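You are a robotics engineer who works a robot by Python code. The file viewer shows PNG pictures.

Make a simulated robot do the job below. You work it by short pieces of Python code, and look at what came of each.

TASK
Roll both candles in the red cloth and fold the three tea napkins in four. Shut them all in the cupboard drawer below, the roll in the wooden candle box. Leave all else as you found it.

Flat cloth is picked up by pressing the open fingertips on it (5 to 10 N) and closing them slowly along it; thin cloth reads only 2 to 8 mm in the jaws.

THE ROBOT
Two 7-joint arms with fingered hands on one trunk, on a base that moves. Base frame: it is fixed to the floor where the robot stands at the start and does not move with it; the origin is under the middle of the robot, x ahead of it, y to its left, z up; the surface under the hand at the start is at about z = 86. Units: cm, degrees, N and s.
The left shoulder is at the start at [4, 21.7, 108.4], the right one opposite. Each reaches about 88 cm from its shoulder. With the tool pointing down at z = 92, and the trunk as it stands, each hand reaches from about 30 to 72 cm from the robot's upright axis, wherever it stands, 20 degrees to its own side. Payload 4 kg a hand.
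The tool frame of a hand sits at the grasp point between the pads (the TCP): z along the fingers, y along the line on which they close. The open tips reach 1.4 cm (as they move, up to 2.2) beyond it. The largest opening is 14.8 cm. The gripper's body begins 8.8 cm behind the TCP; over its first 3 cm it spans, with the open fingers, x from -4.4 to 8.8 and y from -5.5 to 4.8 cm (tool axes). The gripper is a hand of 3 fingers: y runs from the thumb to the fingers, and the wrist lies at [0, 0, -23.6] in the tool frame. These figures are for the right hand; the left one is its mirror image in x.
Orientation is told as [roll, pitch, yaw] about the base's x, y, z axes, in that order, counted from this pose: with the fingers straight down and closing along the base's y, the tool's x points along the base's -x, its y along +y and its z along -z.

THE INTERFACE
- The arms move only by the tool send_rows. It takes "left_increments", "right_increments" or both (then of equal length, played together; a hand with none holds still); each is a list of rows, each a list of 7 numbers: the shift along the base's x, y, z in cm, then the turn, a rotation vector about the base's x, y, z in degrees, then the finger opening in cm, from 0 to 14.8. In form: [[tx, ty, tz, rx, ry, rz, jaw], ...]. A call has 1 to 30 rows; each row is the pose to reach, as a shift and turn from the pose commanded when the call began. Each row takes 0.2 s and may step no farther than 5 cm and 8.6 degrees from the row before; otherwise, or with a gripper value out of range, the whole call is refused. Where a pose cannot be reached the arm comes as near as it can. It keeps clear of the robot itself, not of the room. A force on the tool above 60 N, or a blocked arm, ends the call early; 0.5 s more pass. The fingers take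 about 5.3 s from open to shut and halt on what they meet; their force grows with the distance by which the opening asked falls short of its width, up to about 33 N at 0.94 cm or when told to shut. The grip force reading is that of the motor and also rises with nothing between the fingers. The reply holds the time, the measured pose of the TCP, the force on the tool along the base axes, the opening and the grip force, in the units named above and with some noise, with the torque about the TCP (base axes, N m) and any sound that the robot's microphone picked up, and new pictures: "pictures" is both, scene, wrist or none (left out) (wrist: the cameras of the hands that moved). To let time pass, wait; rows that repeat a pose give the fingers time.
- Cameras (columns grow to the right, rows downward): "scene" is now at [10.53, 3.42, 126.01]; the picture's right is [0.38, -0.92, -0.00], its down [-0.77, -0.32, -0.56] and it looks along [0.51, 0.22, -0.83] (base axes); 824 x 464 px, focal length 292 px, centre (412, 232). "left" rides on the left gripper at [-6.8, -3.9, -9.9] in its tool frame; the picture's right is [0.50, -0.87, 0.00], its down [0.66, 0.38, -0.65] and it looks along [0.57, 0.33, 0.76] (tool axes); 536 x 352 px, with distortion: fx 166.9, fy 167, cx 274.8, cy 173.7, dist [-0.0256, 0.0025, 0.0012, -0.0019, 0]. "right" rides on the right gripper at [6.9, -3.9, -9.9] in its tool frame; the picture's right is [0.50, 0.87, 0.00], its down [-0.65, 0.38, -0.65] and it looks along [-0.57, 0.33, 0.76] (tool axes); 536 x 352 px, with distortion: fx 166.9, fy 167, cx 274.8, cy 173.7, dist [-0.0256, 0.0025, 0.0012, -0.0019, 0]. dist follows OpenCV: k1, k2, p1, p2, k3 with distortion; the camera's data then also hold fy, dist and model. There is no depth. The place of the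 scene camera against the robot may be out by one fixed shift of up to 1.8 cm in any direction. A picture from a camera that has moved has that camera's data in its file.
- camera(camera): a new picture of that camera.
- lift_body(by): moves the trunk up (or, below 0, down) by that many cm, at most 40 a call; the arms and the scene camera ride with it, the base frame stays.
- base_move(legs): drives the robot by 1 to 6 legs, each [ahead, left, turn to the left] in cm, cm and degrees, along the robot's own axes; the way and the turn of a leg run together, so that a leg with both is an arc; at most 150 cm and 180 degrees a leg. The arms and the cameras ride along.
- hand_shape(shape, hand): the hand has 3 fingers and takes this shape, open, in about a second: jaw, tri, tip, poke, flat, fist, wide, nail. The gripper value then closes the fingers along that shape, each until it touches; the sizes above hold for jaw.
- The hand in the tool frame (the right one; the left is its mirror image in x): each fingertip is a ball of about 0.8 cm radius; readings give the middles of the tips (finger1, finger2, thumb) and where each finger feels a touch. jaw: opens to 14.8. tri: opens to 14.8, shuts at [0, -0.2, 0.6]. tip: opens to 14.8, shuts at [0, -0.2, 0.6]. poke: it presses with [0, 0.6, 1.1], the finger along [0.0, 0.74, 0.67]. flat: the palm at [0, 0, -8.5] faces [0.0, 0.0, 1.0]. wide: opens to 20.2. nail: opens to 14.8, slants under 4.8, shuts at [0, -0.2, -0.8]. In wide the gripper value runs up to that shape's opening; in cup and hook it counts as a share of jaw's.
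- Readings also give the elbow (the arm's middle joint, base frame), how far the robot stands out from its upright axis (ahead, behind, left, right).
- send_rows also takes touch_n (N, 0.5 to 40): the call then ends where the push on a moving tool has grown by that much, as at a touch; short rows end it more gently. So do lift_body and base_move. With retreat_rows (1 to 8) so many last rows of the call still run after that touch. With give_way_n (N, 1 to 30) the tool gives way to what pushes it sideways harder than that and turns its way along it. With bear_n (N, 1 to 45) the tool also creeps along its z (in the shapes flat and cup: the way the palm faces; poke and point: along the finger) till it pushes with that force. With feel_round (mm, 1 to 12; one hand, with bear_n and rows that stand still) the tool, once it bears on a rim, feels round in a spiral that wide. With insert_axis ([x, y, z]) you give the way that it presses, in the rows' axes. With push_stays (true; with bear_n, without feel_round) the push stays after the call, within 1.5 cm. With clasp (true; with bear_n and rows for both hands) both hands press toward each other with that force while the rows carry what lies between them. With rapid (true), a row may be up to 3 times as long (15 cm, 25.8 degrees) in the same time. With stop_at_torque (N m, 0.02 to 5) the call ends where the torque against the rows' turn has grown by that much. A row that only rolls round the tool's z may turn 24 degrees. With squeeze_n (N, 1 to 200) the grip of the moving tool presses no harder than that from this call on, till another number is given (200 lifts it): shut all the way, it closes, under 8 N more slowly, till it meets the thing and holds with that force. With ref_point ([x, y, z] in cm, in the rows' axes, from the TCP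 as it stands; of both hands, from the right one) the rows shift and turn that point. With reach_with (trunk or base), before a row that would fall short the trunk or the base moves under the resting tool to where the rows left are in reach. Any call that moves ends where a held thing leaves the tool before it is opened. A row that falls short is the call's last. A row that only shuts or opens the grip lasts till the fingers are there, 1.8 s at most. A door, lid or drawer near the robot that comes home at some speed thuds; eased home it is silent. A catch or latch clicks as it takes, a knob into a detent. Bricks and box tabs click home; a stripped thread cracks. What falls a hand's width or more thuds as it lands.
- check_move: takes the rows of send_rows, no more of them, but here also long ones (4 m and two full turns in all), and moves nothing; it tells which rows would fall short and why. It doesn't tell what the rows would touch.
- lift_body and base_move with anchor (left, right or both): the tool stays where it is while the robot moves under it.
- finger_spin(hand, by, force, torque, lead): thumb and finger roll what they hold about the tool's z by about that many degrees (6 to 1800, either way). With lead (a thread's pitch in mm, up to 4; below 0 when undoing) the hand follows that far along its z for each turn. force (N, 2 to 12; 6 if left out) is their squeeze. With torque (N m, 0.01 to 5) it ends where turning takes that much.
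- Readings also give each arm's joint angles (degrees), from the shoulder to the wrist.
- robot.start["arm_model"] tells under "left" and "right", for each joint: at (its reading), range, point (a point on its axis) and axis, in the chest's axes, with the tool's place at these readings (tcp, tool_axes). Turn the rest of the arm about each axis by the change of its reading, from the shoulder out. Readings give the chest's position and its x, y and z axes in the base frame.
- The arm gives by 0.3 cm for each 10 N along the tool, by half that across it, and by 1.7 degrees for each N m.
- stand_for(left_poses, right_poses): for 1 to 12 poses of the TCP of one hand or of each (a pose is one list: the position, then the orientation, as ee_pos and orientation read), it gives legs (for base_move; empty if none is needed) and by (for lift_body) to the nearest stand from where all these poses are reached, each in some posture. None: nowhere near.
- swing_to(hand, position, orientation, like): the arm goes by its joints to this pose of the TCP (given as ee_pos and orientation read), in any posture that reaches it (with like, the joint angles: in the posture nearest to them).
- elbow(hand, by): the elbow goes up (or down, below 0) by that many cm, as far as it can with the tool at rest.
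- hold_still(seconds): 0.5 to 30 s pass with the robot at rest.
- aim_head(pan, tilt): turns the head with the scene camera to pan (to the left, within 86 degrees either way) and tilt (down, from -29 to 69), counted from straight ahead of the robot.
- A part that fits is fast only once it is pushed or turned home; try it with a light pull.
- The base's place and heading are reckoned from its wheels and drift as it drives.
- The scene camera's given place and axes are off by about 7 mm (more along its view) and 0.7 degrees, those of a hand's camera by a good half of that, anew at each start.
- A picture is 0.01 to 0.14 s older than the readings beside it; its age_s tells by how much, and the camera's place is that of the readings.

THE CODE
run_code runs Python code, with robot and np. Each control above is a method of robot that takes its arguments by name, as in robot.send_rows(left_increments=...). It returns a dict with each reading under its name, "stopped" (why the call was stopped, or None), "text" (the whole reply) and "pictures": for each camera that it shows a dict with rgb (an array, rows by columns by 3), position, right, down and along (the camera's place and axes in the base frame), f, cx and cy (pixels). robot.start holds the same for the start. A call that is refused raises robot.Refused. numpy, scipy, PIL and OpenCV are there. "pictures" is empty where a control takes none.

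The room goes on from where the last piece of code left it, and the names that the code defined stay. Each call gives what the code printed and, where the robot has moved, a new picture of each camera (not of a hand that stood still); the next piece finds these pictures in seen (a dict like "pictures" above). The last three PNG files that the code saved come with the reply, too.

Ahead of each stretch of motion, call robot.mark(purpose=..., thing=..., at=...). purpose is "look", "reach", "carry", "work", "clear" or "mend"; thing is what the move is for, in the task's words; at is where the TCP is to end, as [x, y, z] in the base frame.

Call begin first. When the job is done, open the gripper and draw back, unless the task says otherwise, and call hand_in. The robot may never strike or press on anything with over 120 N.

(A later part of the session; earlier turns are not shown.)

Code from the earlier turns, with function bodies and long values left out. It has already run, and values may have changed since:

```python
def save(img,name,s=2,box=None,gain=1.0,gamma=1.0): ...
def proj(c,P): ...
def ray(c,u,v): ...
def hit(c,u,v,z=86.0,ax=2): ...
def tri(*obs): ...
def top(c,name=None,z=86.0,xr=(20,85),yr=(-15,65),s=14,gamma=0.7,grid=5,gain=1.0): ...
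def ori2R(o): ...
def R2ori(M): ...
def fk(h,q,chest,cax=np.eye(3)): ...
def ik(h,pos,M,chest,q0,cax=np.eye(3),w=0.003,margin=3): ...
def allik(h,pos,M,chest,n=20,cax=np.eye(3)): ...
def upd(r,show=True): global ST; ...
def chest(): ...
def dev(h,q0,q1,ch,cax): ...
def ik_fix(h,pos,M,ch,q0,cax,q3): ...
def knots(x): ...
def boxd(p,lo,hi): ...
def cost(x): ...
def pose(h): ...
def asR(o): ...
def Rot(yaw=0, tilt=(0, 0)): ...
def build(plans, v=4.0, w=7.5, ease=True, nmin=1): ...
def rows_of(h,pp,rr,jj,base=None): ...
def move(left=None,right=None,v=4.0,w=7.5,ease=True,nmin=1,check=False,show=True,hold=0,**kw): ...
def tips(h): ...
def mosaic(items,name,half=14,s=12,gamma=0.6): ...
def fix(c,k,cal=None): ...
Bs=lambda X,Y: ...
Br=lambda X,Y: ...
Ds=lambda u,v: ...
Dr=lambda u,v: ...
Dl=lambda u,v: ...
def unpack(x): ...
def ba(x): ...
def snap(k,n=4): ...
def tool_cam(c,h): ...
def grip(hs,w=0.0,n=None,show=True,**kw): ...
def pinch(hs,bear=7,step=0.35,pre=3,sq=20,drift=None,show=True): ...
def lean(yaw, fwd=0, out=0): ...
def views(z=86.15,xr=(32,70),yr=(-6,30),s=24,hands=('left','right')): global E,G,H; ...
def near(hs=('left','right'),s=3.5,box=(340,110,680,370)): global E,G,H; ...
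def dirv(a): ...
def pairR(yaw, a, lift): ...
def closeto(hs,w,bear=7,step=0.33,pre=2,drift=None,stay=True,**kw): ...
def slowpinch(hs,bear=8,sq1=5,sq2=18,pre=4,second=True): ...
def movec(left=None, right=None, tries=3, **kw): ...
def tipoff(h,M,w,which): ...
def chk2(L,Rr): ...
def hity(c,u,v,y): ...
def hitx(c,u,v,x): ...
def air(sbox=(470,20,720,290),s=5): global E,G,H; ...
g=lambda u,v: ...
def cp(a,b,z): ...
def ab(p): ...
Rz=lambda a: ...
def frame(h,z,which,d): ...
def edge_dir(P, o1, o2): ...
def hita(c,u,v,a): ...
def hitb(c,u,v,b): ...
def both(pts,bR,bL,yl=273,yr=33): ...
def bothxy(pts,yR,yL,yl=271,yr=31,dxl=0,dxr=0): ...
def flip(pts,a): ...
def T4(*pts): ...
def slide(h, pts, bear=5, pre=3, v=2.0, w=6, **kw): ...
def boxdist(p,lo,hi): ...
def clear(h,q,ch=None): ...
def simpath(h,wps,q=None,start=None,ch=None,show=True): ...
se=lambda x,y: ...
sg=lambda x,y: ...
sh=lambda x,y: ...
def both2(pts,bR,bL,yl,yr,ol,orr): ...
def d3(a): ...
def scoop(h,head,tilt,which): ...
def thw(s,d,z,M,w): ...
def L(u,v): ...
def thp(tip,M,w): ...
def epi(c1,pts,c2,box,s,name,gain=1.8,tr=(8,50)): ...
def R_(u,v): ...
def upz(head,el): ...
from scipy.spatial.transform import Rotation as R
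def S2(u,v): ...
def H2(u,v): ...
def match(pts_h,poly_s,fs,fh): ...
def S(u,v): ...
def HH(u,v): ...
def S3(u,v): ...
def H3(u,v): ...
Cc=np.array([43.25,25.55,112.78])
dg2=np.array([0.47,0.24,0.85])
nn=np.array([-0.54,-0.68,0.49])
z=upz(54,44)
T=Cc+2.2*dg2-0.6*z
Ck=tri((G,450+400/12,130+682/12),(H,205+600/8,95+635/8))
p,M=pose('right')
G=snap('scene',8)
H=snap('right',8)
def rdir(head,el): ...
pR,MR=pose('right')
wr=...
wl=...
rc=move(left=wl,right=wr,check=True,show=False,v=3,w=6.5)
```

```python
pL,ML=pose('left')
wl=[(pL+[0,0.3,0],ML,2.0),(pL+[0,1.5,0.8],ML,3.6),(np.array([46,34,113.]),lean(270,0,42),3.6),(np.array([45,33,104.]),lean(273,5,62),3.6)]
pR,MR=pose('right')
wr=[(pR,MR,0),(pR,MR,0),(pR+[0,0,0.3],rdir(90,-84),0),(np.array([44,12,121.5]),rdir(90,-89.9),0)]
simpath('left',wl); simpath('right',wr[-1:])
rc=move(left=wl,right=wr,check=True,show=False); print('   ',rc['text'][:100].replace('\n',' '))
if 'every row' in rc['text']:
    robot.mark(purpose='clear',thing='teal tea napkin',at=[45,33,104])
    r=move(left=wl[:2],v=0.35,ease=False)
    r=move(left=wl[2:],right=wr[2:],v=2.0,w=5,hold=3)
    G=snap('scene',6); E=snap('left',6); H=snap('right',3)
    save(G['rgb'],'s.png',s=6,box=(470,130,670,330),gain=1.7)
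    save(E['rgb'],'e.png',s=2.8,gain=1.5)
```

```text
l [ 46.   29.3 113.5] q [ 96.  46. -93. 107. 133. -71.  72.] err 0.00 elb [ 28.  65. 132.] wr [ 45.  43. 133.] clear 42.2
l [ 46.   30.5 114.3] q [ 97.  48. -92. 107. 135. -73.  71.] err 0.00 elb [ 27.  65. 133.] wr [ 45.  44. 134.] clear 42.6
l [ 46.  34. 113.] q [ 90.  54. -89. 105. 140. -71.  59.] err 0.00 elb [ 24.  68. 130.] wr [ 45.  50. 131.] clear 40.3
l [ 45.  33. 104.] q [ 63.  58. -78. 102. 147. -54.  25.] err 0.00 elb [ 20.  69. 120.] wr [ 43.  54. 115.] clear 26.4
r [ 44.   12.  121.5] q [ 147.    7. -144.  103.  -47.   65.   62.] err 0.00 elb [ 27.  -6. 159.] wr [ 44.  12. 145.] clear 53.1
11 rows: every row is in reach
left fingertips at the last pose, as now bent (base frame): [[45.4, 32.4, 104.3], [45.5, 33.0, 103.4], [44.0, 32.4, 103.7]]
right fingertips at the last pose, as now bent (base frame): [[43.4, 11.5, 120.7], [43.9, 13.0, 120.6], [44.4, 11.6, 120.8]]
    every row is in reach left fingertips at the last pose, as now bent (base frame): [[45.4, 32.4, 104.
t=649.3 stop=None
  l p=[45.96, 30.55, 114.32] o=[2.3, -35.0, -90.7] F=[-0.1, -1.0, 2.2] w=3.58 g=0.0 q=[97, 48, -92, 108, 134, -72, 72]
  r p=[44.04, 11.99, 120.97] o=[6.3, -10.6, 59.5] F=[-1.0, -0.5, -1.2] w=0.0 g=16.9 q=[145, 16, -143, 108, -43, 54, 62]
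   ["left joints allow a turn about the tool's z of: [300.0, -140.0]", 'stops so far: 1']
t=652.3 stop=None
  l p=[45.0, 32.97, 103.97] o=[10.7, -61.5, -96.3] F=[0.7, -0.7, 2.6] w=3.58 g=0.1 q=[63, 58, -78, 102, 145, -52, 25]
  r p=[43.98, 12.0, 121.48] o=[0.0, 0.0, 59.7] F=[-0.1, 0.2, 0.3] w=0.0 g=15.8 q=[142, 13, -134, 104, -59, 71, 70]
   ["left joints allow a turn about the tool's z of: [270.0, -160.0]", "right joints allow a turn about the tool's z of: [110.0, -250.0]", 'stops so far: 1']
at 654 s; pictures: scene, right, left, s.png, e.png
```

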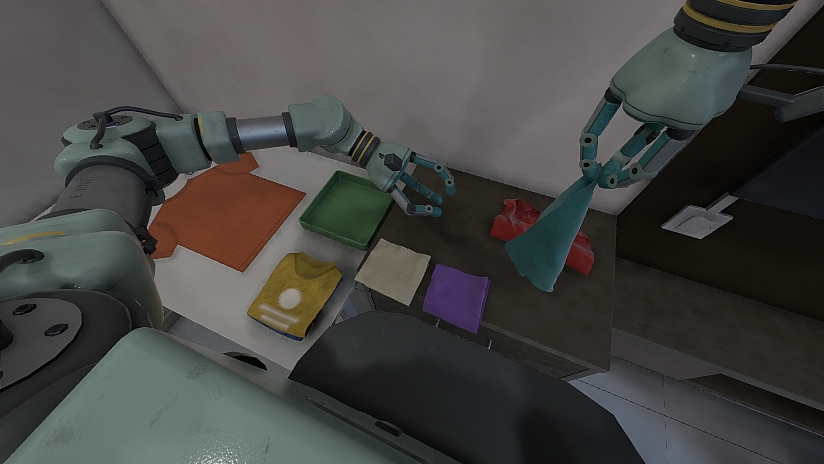

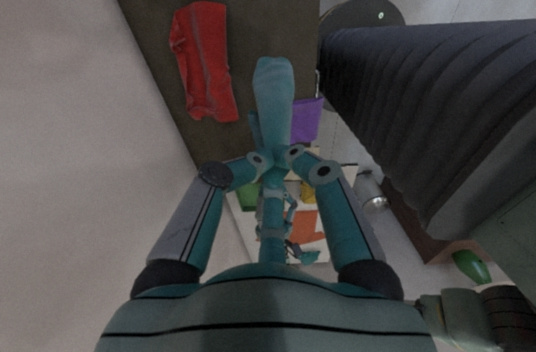

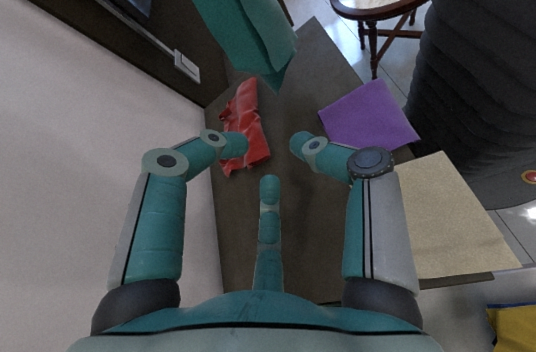

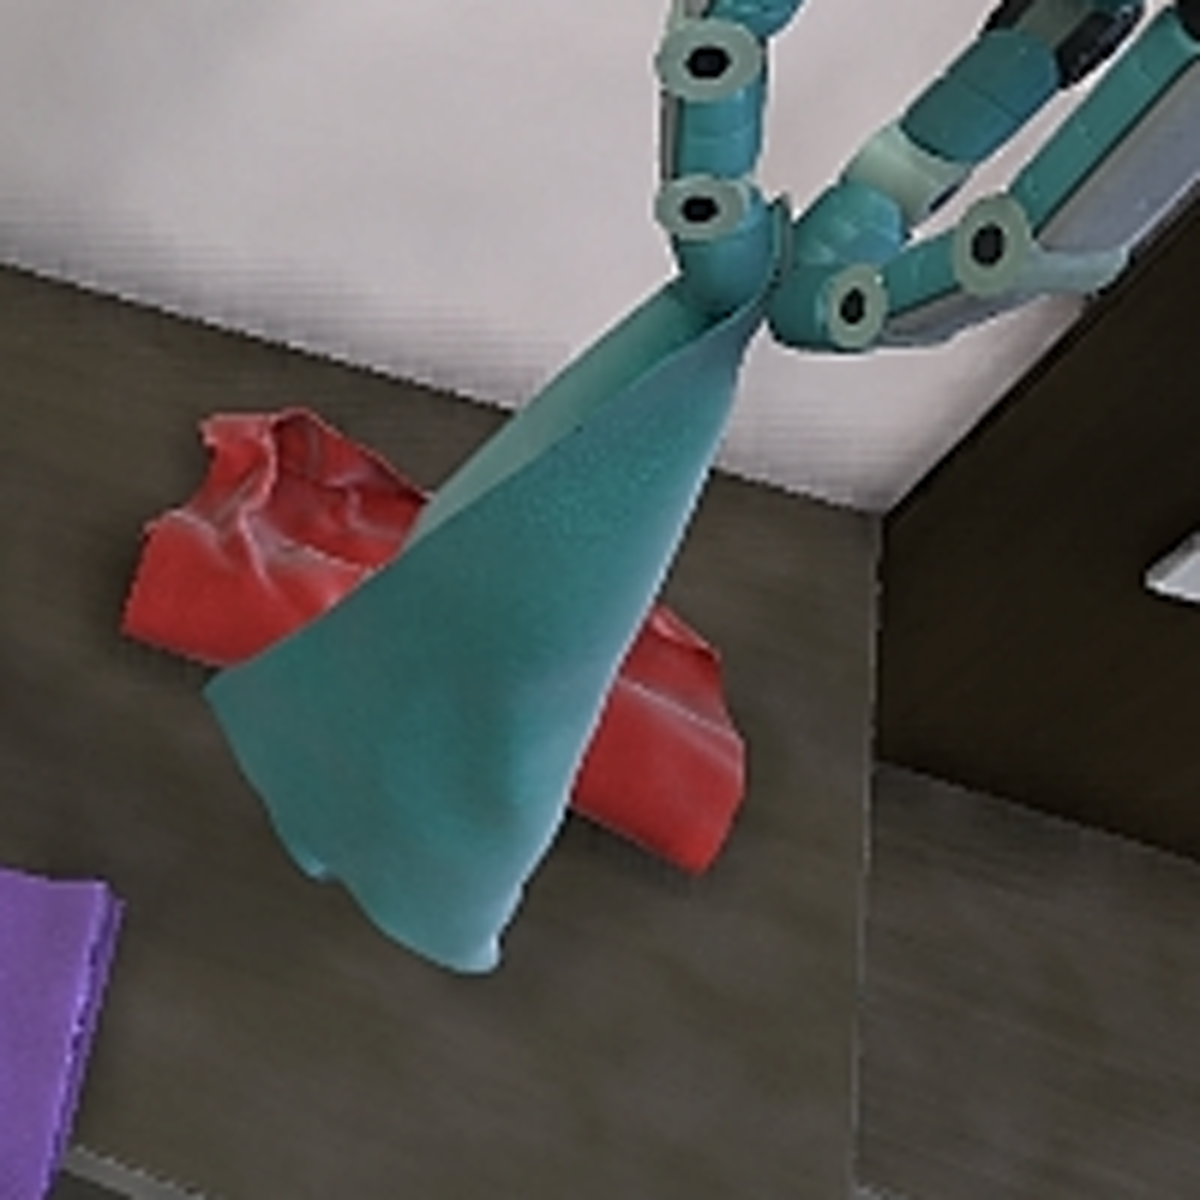

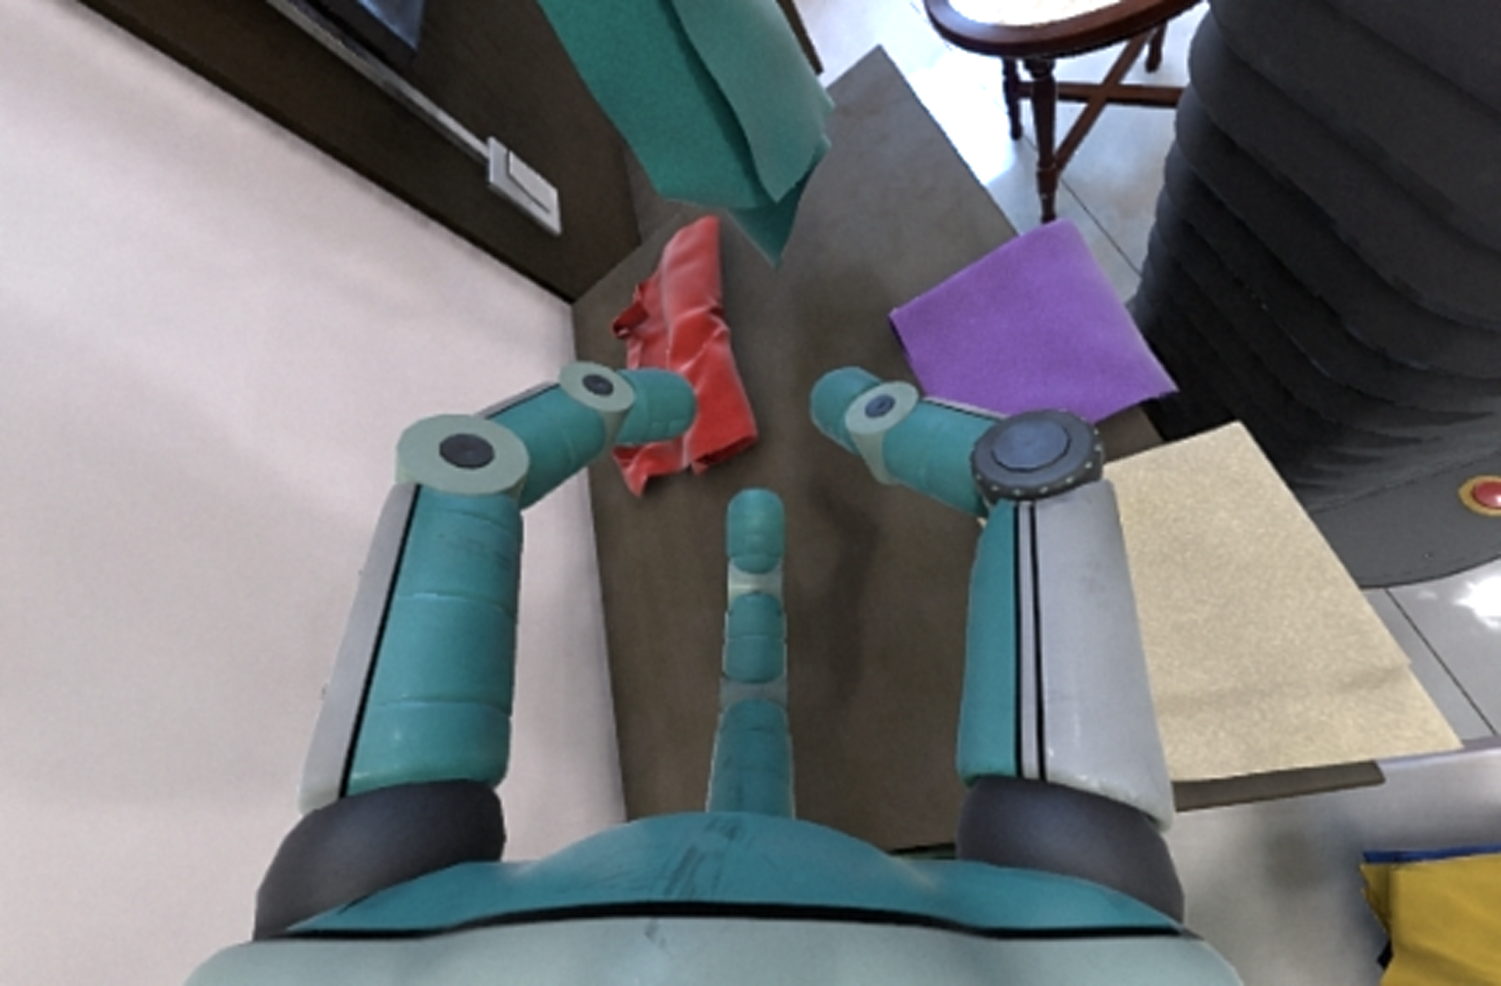

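```python
pR,MR=pose('right')
Nr=tri((G,470+203/6,130+690/6),(E,778/2.8,203/2.8)); print('near',Nr,np.linalg.norm(Nr[0]-pR))
H=snap('right',6)
save(H['rgb'],'r.png',s=9,box=(220,45,330,175),gain=1.8)
save(E['rgb'],'e.png',s=9,box=(185,0,315,105),gain=1.8)
for hh in [(250,112),(253,114),(248,120)]:
    Fr=tri((H,*hh),(E,660/2.8,195/2.8)); print('far',Fr,np.linalg.norm(Fr[0]-pR))
```

```text
near (array([43.58, 18.97, 99.61]), array([0.03, 0.03])) 22.957303848666555
far (array([ 48.6 ,  15.06, 101.08]), array([0.35, 0.35])) 21.139252588490454
far (array([ 48.24,  15.44, 101.28]), array([0.54, 0.54])) 20.92895601791929
far (array([ 48.6 ,  16.17, 101.74]), array([0.09, 0.09])) 20.697847714194836
at 654 s; pictures: r.png, e.png
```

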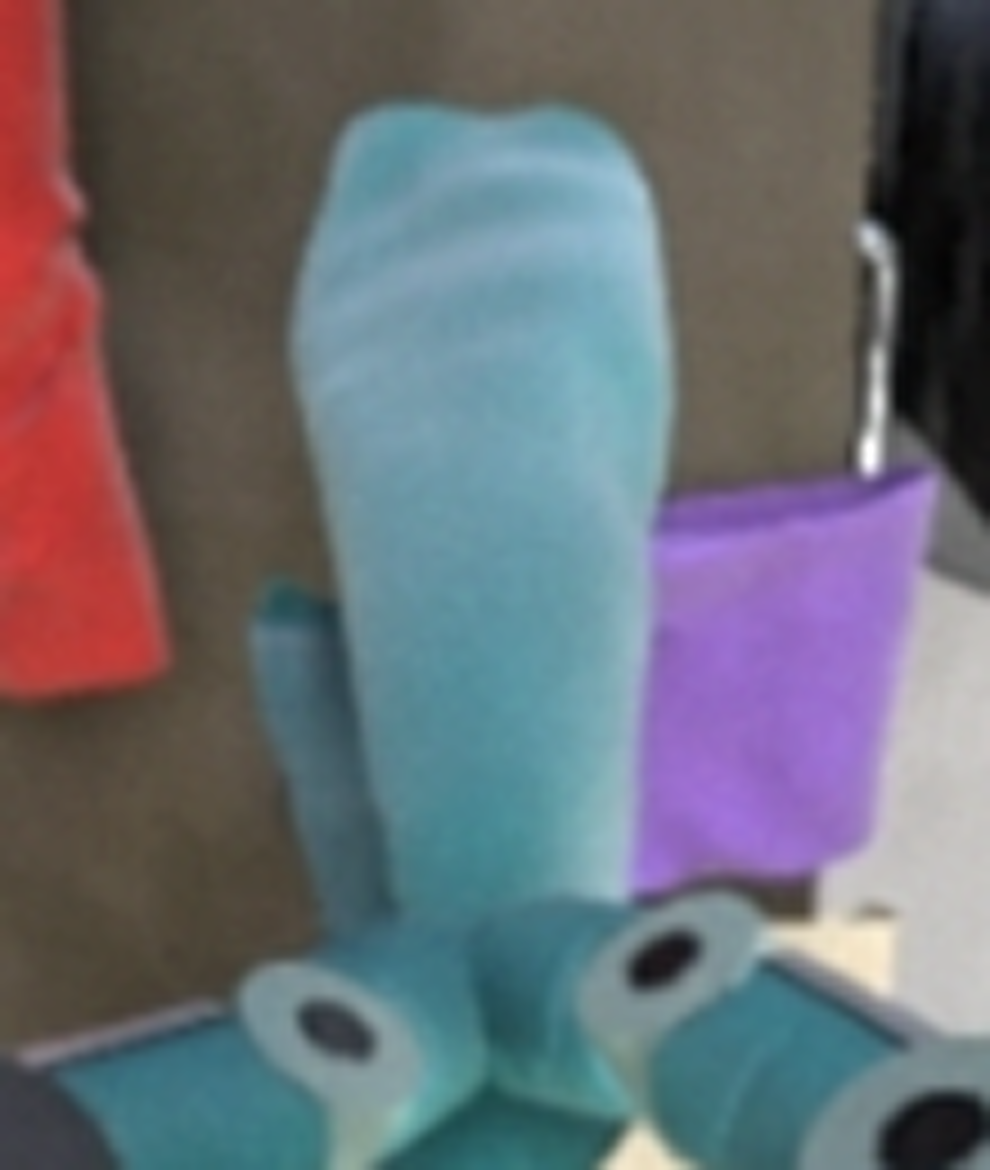

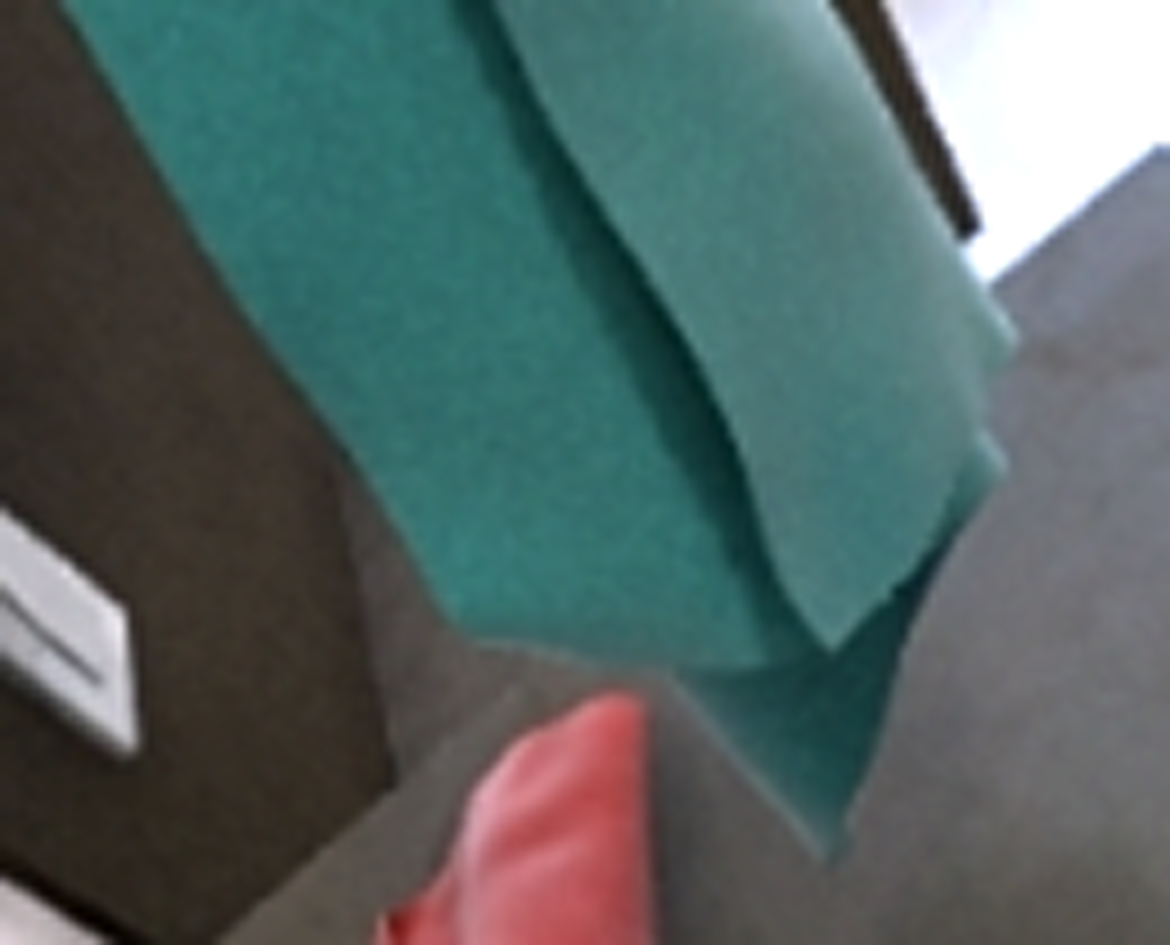

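```python
wr=[(np.array([45,12.5,121.5]),lean(60+62,0,0),0),(np.array([46,13,121.5]),lean(60+125,0,0),0)]
wl=[(np.array([44,30,102.5]),lean(273,4,66),3.6),(np.array([42.5,26,101.5]),lean(273,3,72),3.6)]
simpath('right',wr); simpath('left',wl)
rc=move(left=wl,right=wr,check=True,show=False); print('   ',rc['text'][:100].replace('\n',' '))
if 'every row' in rc['text']:
    robot.mark(purpose='reach',thing='teal tea napkin (second corner)',at=[41.5,14,102])
    r=move(left=wl,right=wr,v=2.0,w=7,hold=3)
    G=snap('scene',6); E=snap('left',6); H=snap('right',4)
    save(G['rgb'],'s.png',s=6,box=(470,130,670,330),gain=1.7)
    save(E['rgb'],'e.png',s=6,box=(170,0,370,200),gain=1.6)
    save(H['rgb'],'r.png',s=7,box=(200,30,350,190),gain=1.8)
```

```text
r [ 45.   12.5 121.5] q [ 136.   15. -127.  100.  -69.   79.   10.] err 0.00 elb [ 32. -10. 154.] wr [ 45.  13. 145.] clear 53.5
r [ 46.   13.  121.5] q [ 132.   17. -122.   98.  -75.   85.  -53.] err 0.00 elb [ 33. -11. 152.] wr [ 46.  13. 145.] clear 53.5
l [ 44.   30.  102.5] q [ 58.  55. -77. 102. 147. -49.  21.] err 0.00 elb [ 20.  68. 118.] wr [ 42.  51. 112.] clear 23.7
l [ 42.5  26.  101.5] q [ 52.  51. -75. 104. 148. -44.  16.] err 0.00 elb [ 21.  67. 115.] wr [ 41.  48. 109.] clear 21.0
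19 rows: every row is in reach
left fingertips at the last pose, as now bent (base frame): [[43.8, 24.8, 103.5], [44.0, 26.1, 99.3], [40.0, 25.2, 101.2]]
right fingertips at the last pose, as now bent (base frame): [[46.6, 12.7, 120.9], [45.2, 12.3, 120.7], [46.0, 13.5, 120.9]]
    every row is in reach left fingertips at the last pose, as now bent (base frame): [[43.8, 24.8, 103.
t=658.8 stop=None
  l p=[42.5, 25.95, 101.52] o=[9.8, -71.8, -96.3] F=[0.0, 0.0, 3.7] w=3.58 g=0.0 q=[51, 51, -74, 104, 147, -43, 16]
  r p=[46.01, 12.97, 121.53] o=[0.3, -0.1, -175.1] F=[-0.5, -0.1, -0.1] w=0.0 g=16.2 q=[130, 18, -118, 98, -78, 87, -51]
   ["left joints allow a turn about the tool's z of: [270.0, -170.0]", "right joints allow a turn about the tool's z of: [240.0, -120.0]", 'stops so far: 1']
at 662 s; pictures: scene, right, left, s.png, e.png, r.png
```

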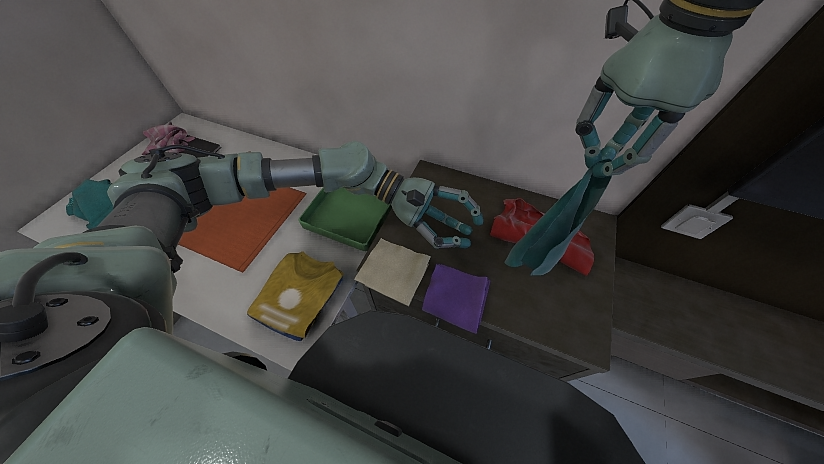

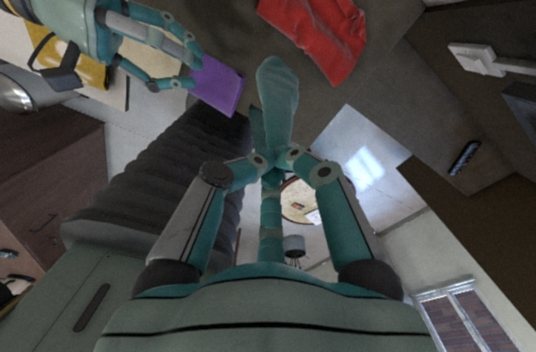

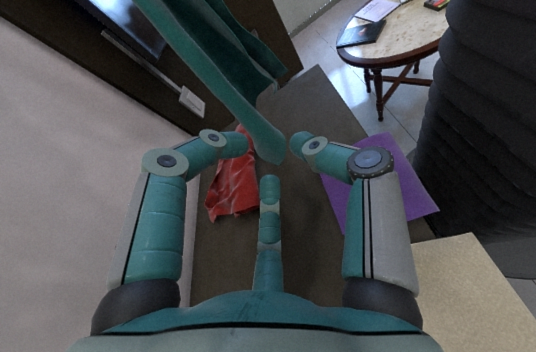

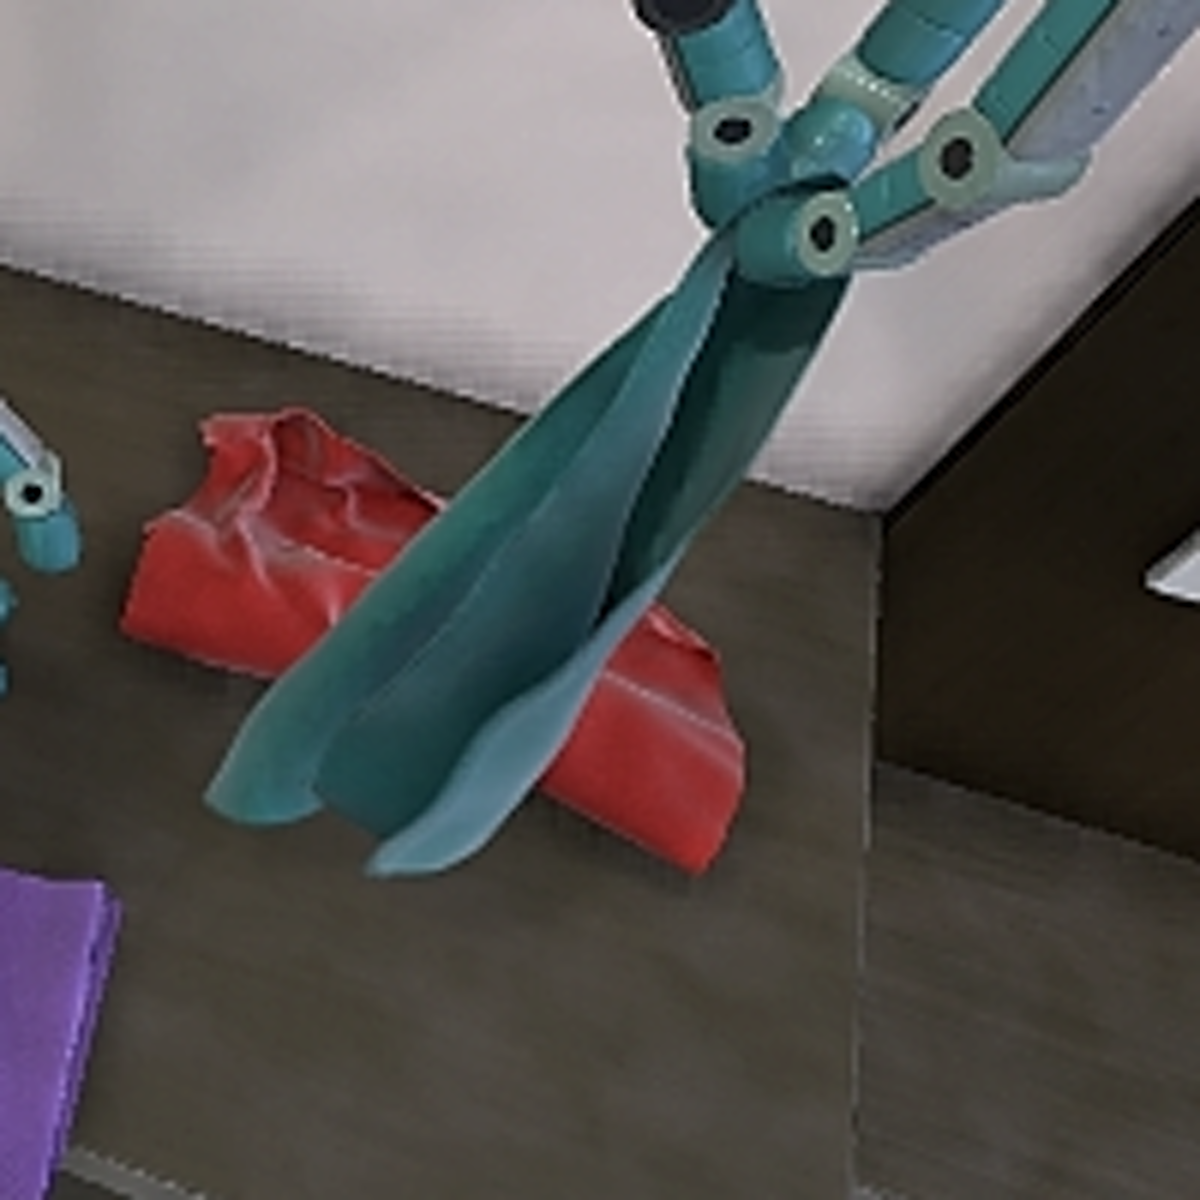

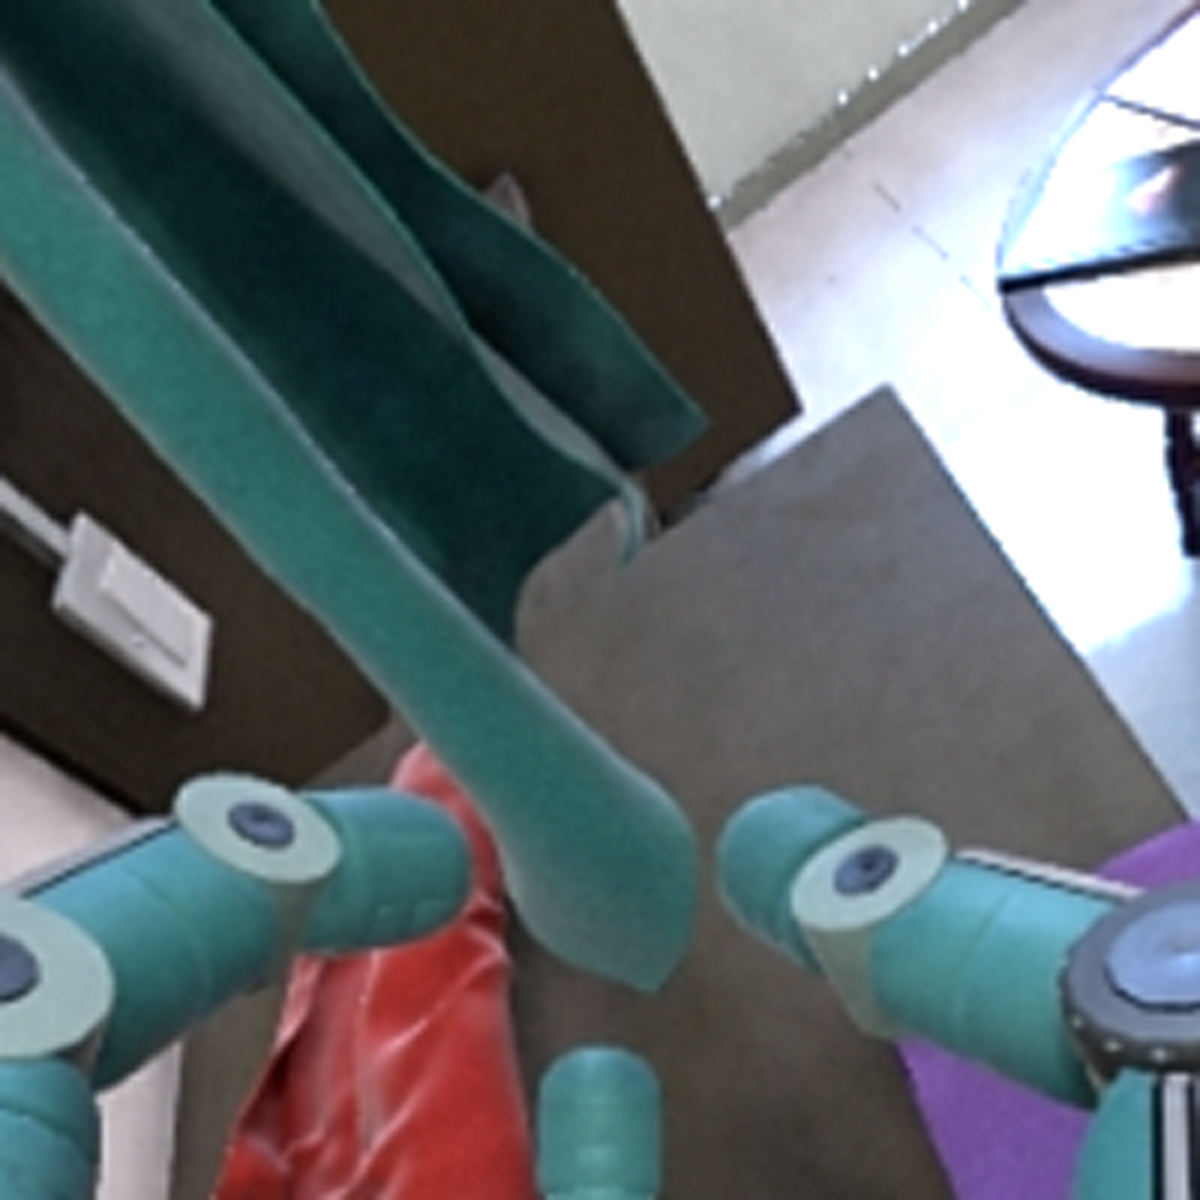

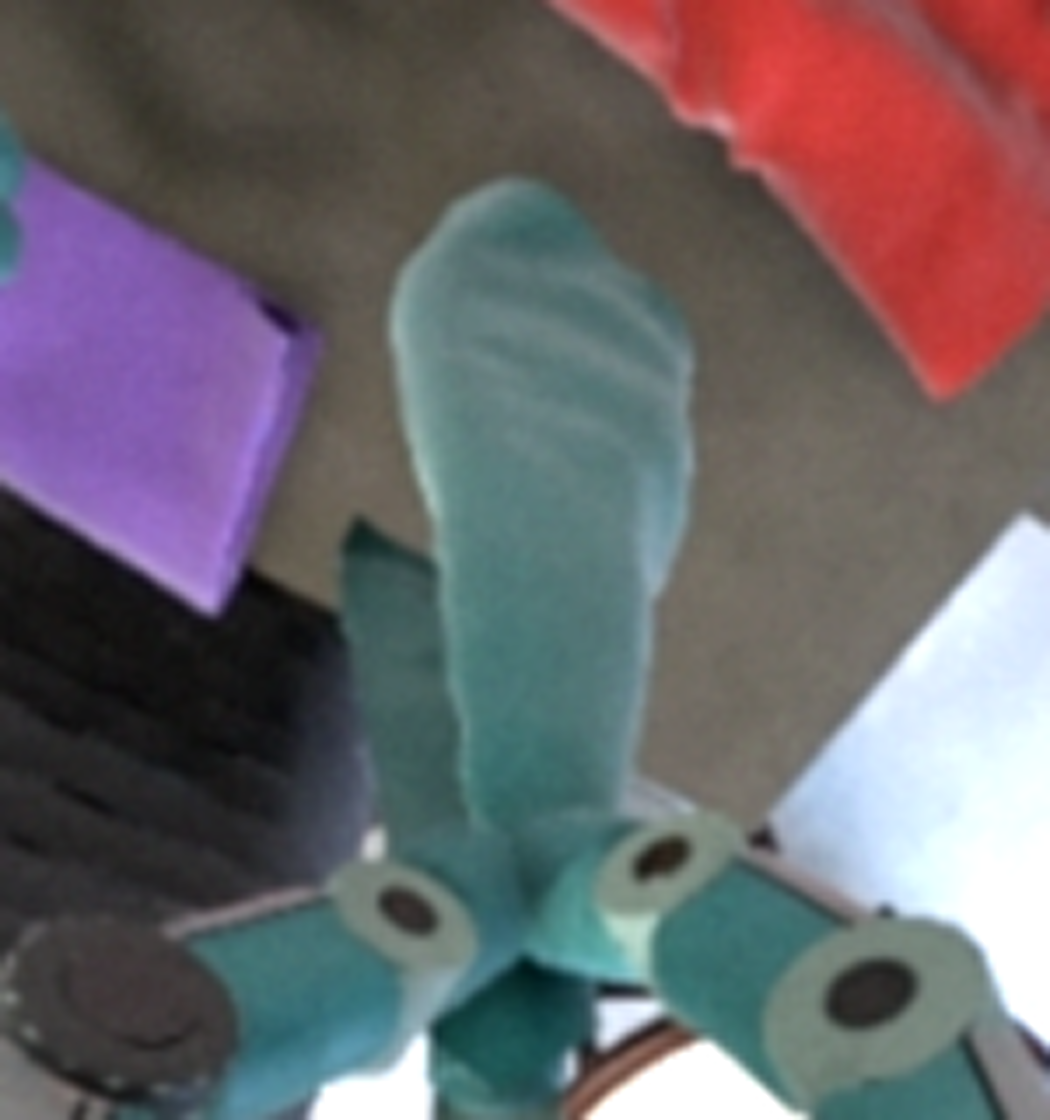

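```python
pR,MR=pose('right')
def S(u,v): return (G,470+u/6,130+v/6)
def L(u,v): return (E,170+u/6,v/6)
def HH(u,v): return (H,200+u/7,30+v/7)
for nm,obs in [('bottom',(S(205,800),L(650,990))),('far SL',(S(315,790),L(625,568))),('far LH',(L(625,568),HH(358,515))),('far SH',(S(315,790),HH(358,515))),('near',(S(368,875),L(708,425)))]:
    P=tri(*obs); print(nm,P,np.linalg.norm(P[0]-pR).round(1))
print('top edge'); A_=match([(640,525),(622,482),(560,435),(470,335),(380,200),(230,10)],[(315,790),(325,745),(350,712),(420,635),(500,530),(620,385)],S,L)
save(G['rgb'],'s.png',s=16,box=(495,220,570,285),gain=2.4)
save(E['rgb'],'e.png',s=16,box=(235,45,305,115),gain=2.2)
```

```text
bottom (array([47.52, 16.77, 88.44]), array([0.71, 0.71])) 33.3
far SL (array([41.93, 14.82, 99.39]), array([0.12, 0.12])) 22.6
far LH (array([42.03, 15.07, 99.57]), array([0.08, 0.08])) 22.4
far SH (array([41.95, 14.94, 99.14]), array([0.13, 0.13])) 22.8
near (array([39.49, 12.77, 99.84]), array([0.05, 0.05])) 22.6
top edge
(640, 525) 0.0 0.01 [ 41.28  14.95 100.14]
(622, 482) 0.28 0.01 [ 41.08  15.13 101.13]
(560, 435) 1.14 0.0 [ 41.47  15.36 102.57]
(470, 335) 2.17 0.01 [ 41.8   15.15 104.59]
(380, 200) 2.62 0.01 [ 41.76  14.96 106.65]
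(230, 10) 3.24 0.01 [ 41.98  14.71 109.2 ]
at 662 s; pictures: s.png, e.png
```

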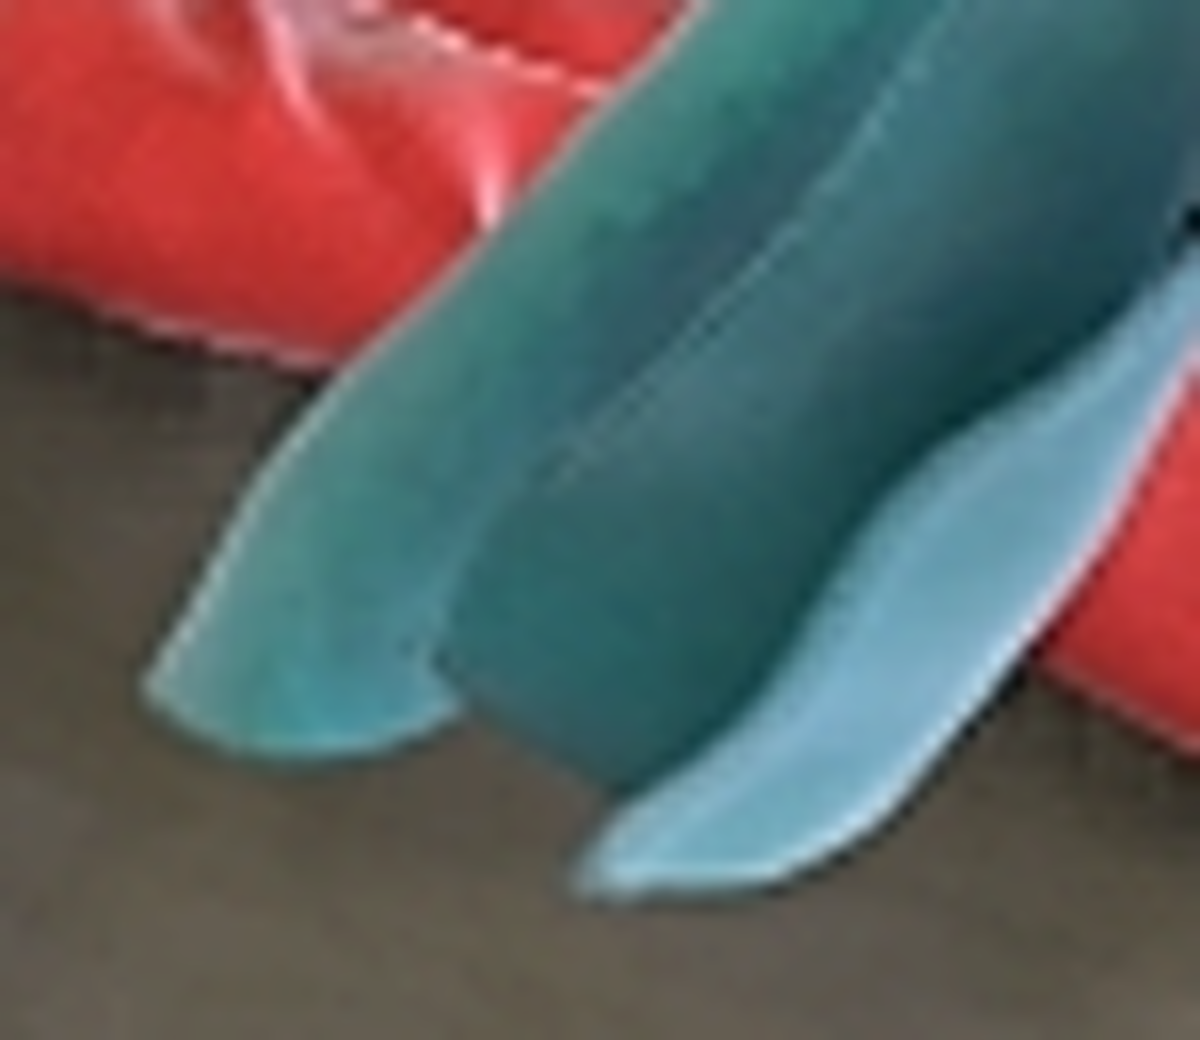

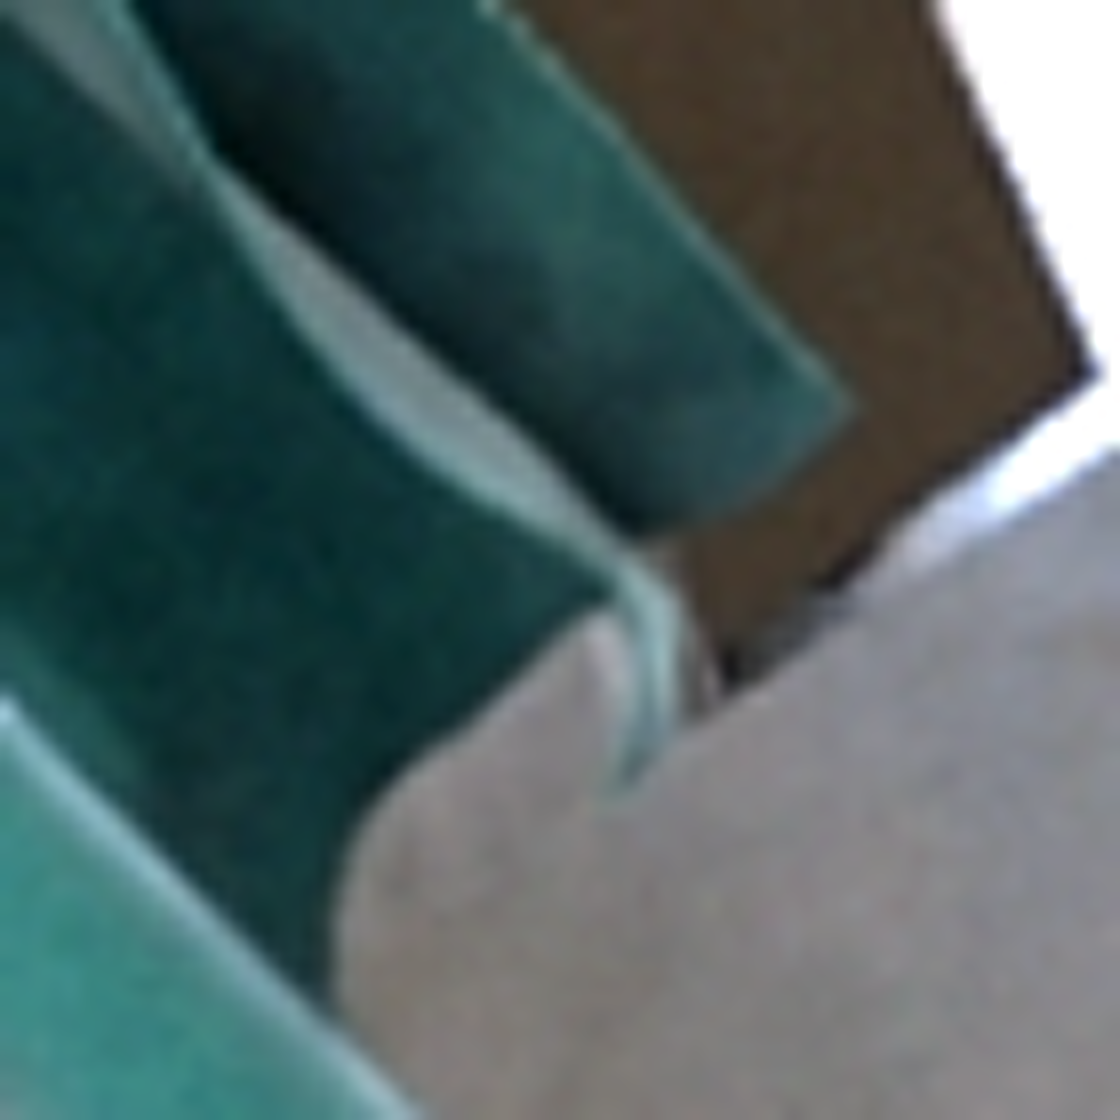

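```python
z=upz(277,24); M=frame('left',z,'th',np.array([-1,0,0.]))
pinch=np.array([42.2,13.5,106.4]); T=pinch-0.6*z
wl=[(T-4.5*z,M,2.5)]; wr=[(pR+[0,0,5.5],MR,0)]
simpath('left',wl+[(T,M,2.5)]); simpath('right',wr)
rc=move(left=wl,right=wr,check=True,show=False); print('   ',rc['text'][:100].replace('\n',' '))
if 'every row' in rc['text']:
    r=move(left=wl,right=wr,v=1.2,w=5,hold=2)
    G=snap('scene',6); E=snap('left',6)
    save(G['rgb'],'s.png',s=10,box=(470,175,590,290),gain=2.0)
    save(E['rgb'],'e.png',s=8,box=(200,70,350,220),gain=1.9)
```

```text
l [ 41.6  18.1 104.3] q [ 16.  20. -31.  88. 161. -71.  10.] err 0.00 elb [13. 50. 97.] wr [39. 39. 95.] clear 8.4
l [ 42.1  14.  106.2] q [ 17.  16. -34.  90. 155. -64.  10.] err 0.00 elb [15. 48. 96.] wr [40. 35. 97.] clear 8.9
r [ 46.  13. 127.] q [ 134.   17. -118.   92.  -77.   96.  -60.] err 0.00 elb [ 32. -11. 154.] wr [ 46.  13. 151.] clear 54.9
8 rows: every row is in reach
left fingertips at the last pose, as now bent (base frame): [[43.0, 18.6, 106.5], [43.0, 16.8, 102.5], [39.2, 17.3, 104.7]]
right fingertips at the last pose, as now bent (base frame): [[46.6, 12.6, 126.4], [45.0, 12.5, 126.2], [46.0, 13.4, 126.4]]
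    every row is in reach left fingertips at the last pose, as now bent (base frame): [[43.0, 18.6, 106.
t=664.9 stop=None
  l p=[41.62, 18.07, 104.34] o=[-173.8, -66.1, 90.2] F=[-0.9, 1.1, 3.6] w=2.54 g=0.0 q=[13, 17, -27, 89, 157, -72, 13]
  r p=[46.03, 12.95, 127.05] o=[0.3, -0.1, -175.2] F=[-0.1, -0.1, -0.4] w=0.0 g=16.2 q=[135, 17, -117, 92, -76, 95, -59]
   ["left joints allow a turn about the tool's z of: [130.0, -160.0]", "right joints allow a turn about the tool's z of: [240.0, -110.0]", 'stops so far: 1']
at 665 s; pictures: scene, right, left, s.png, e.png
```

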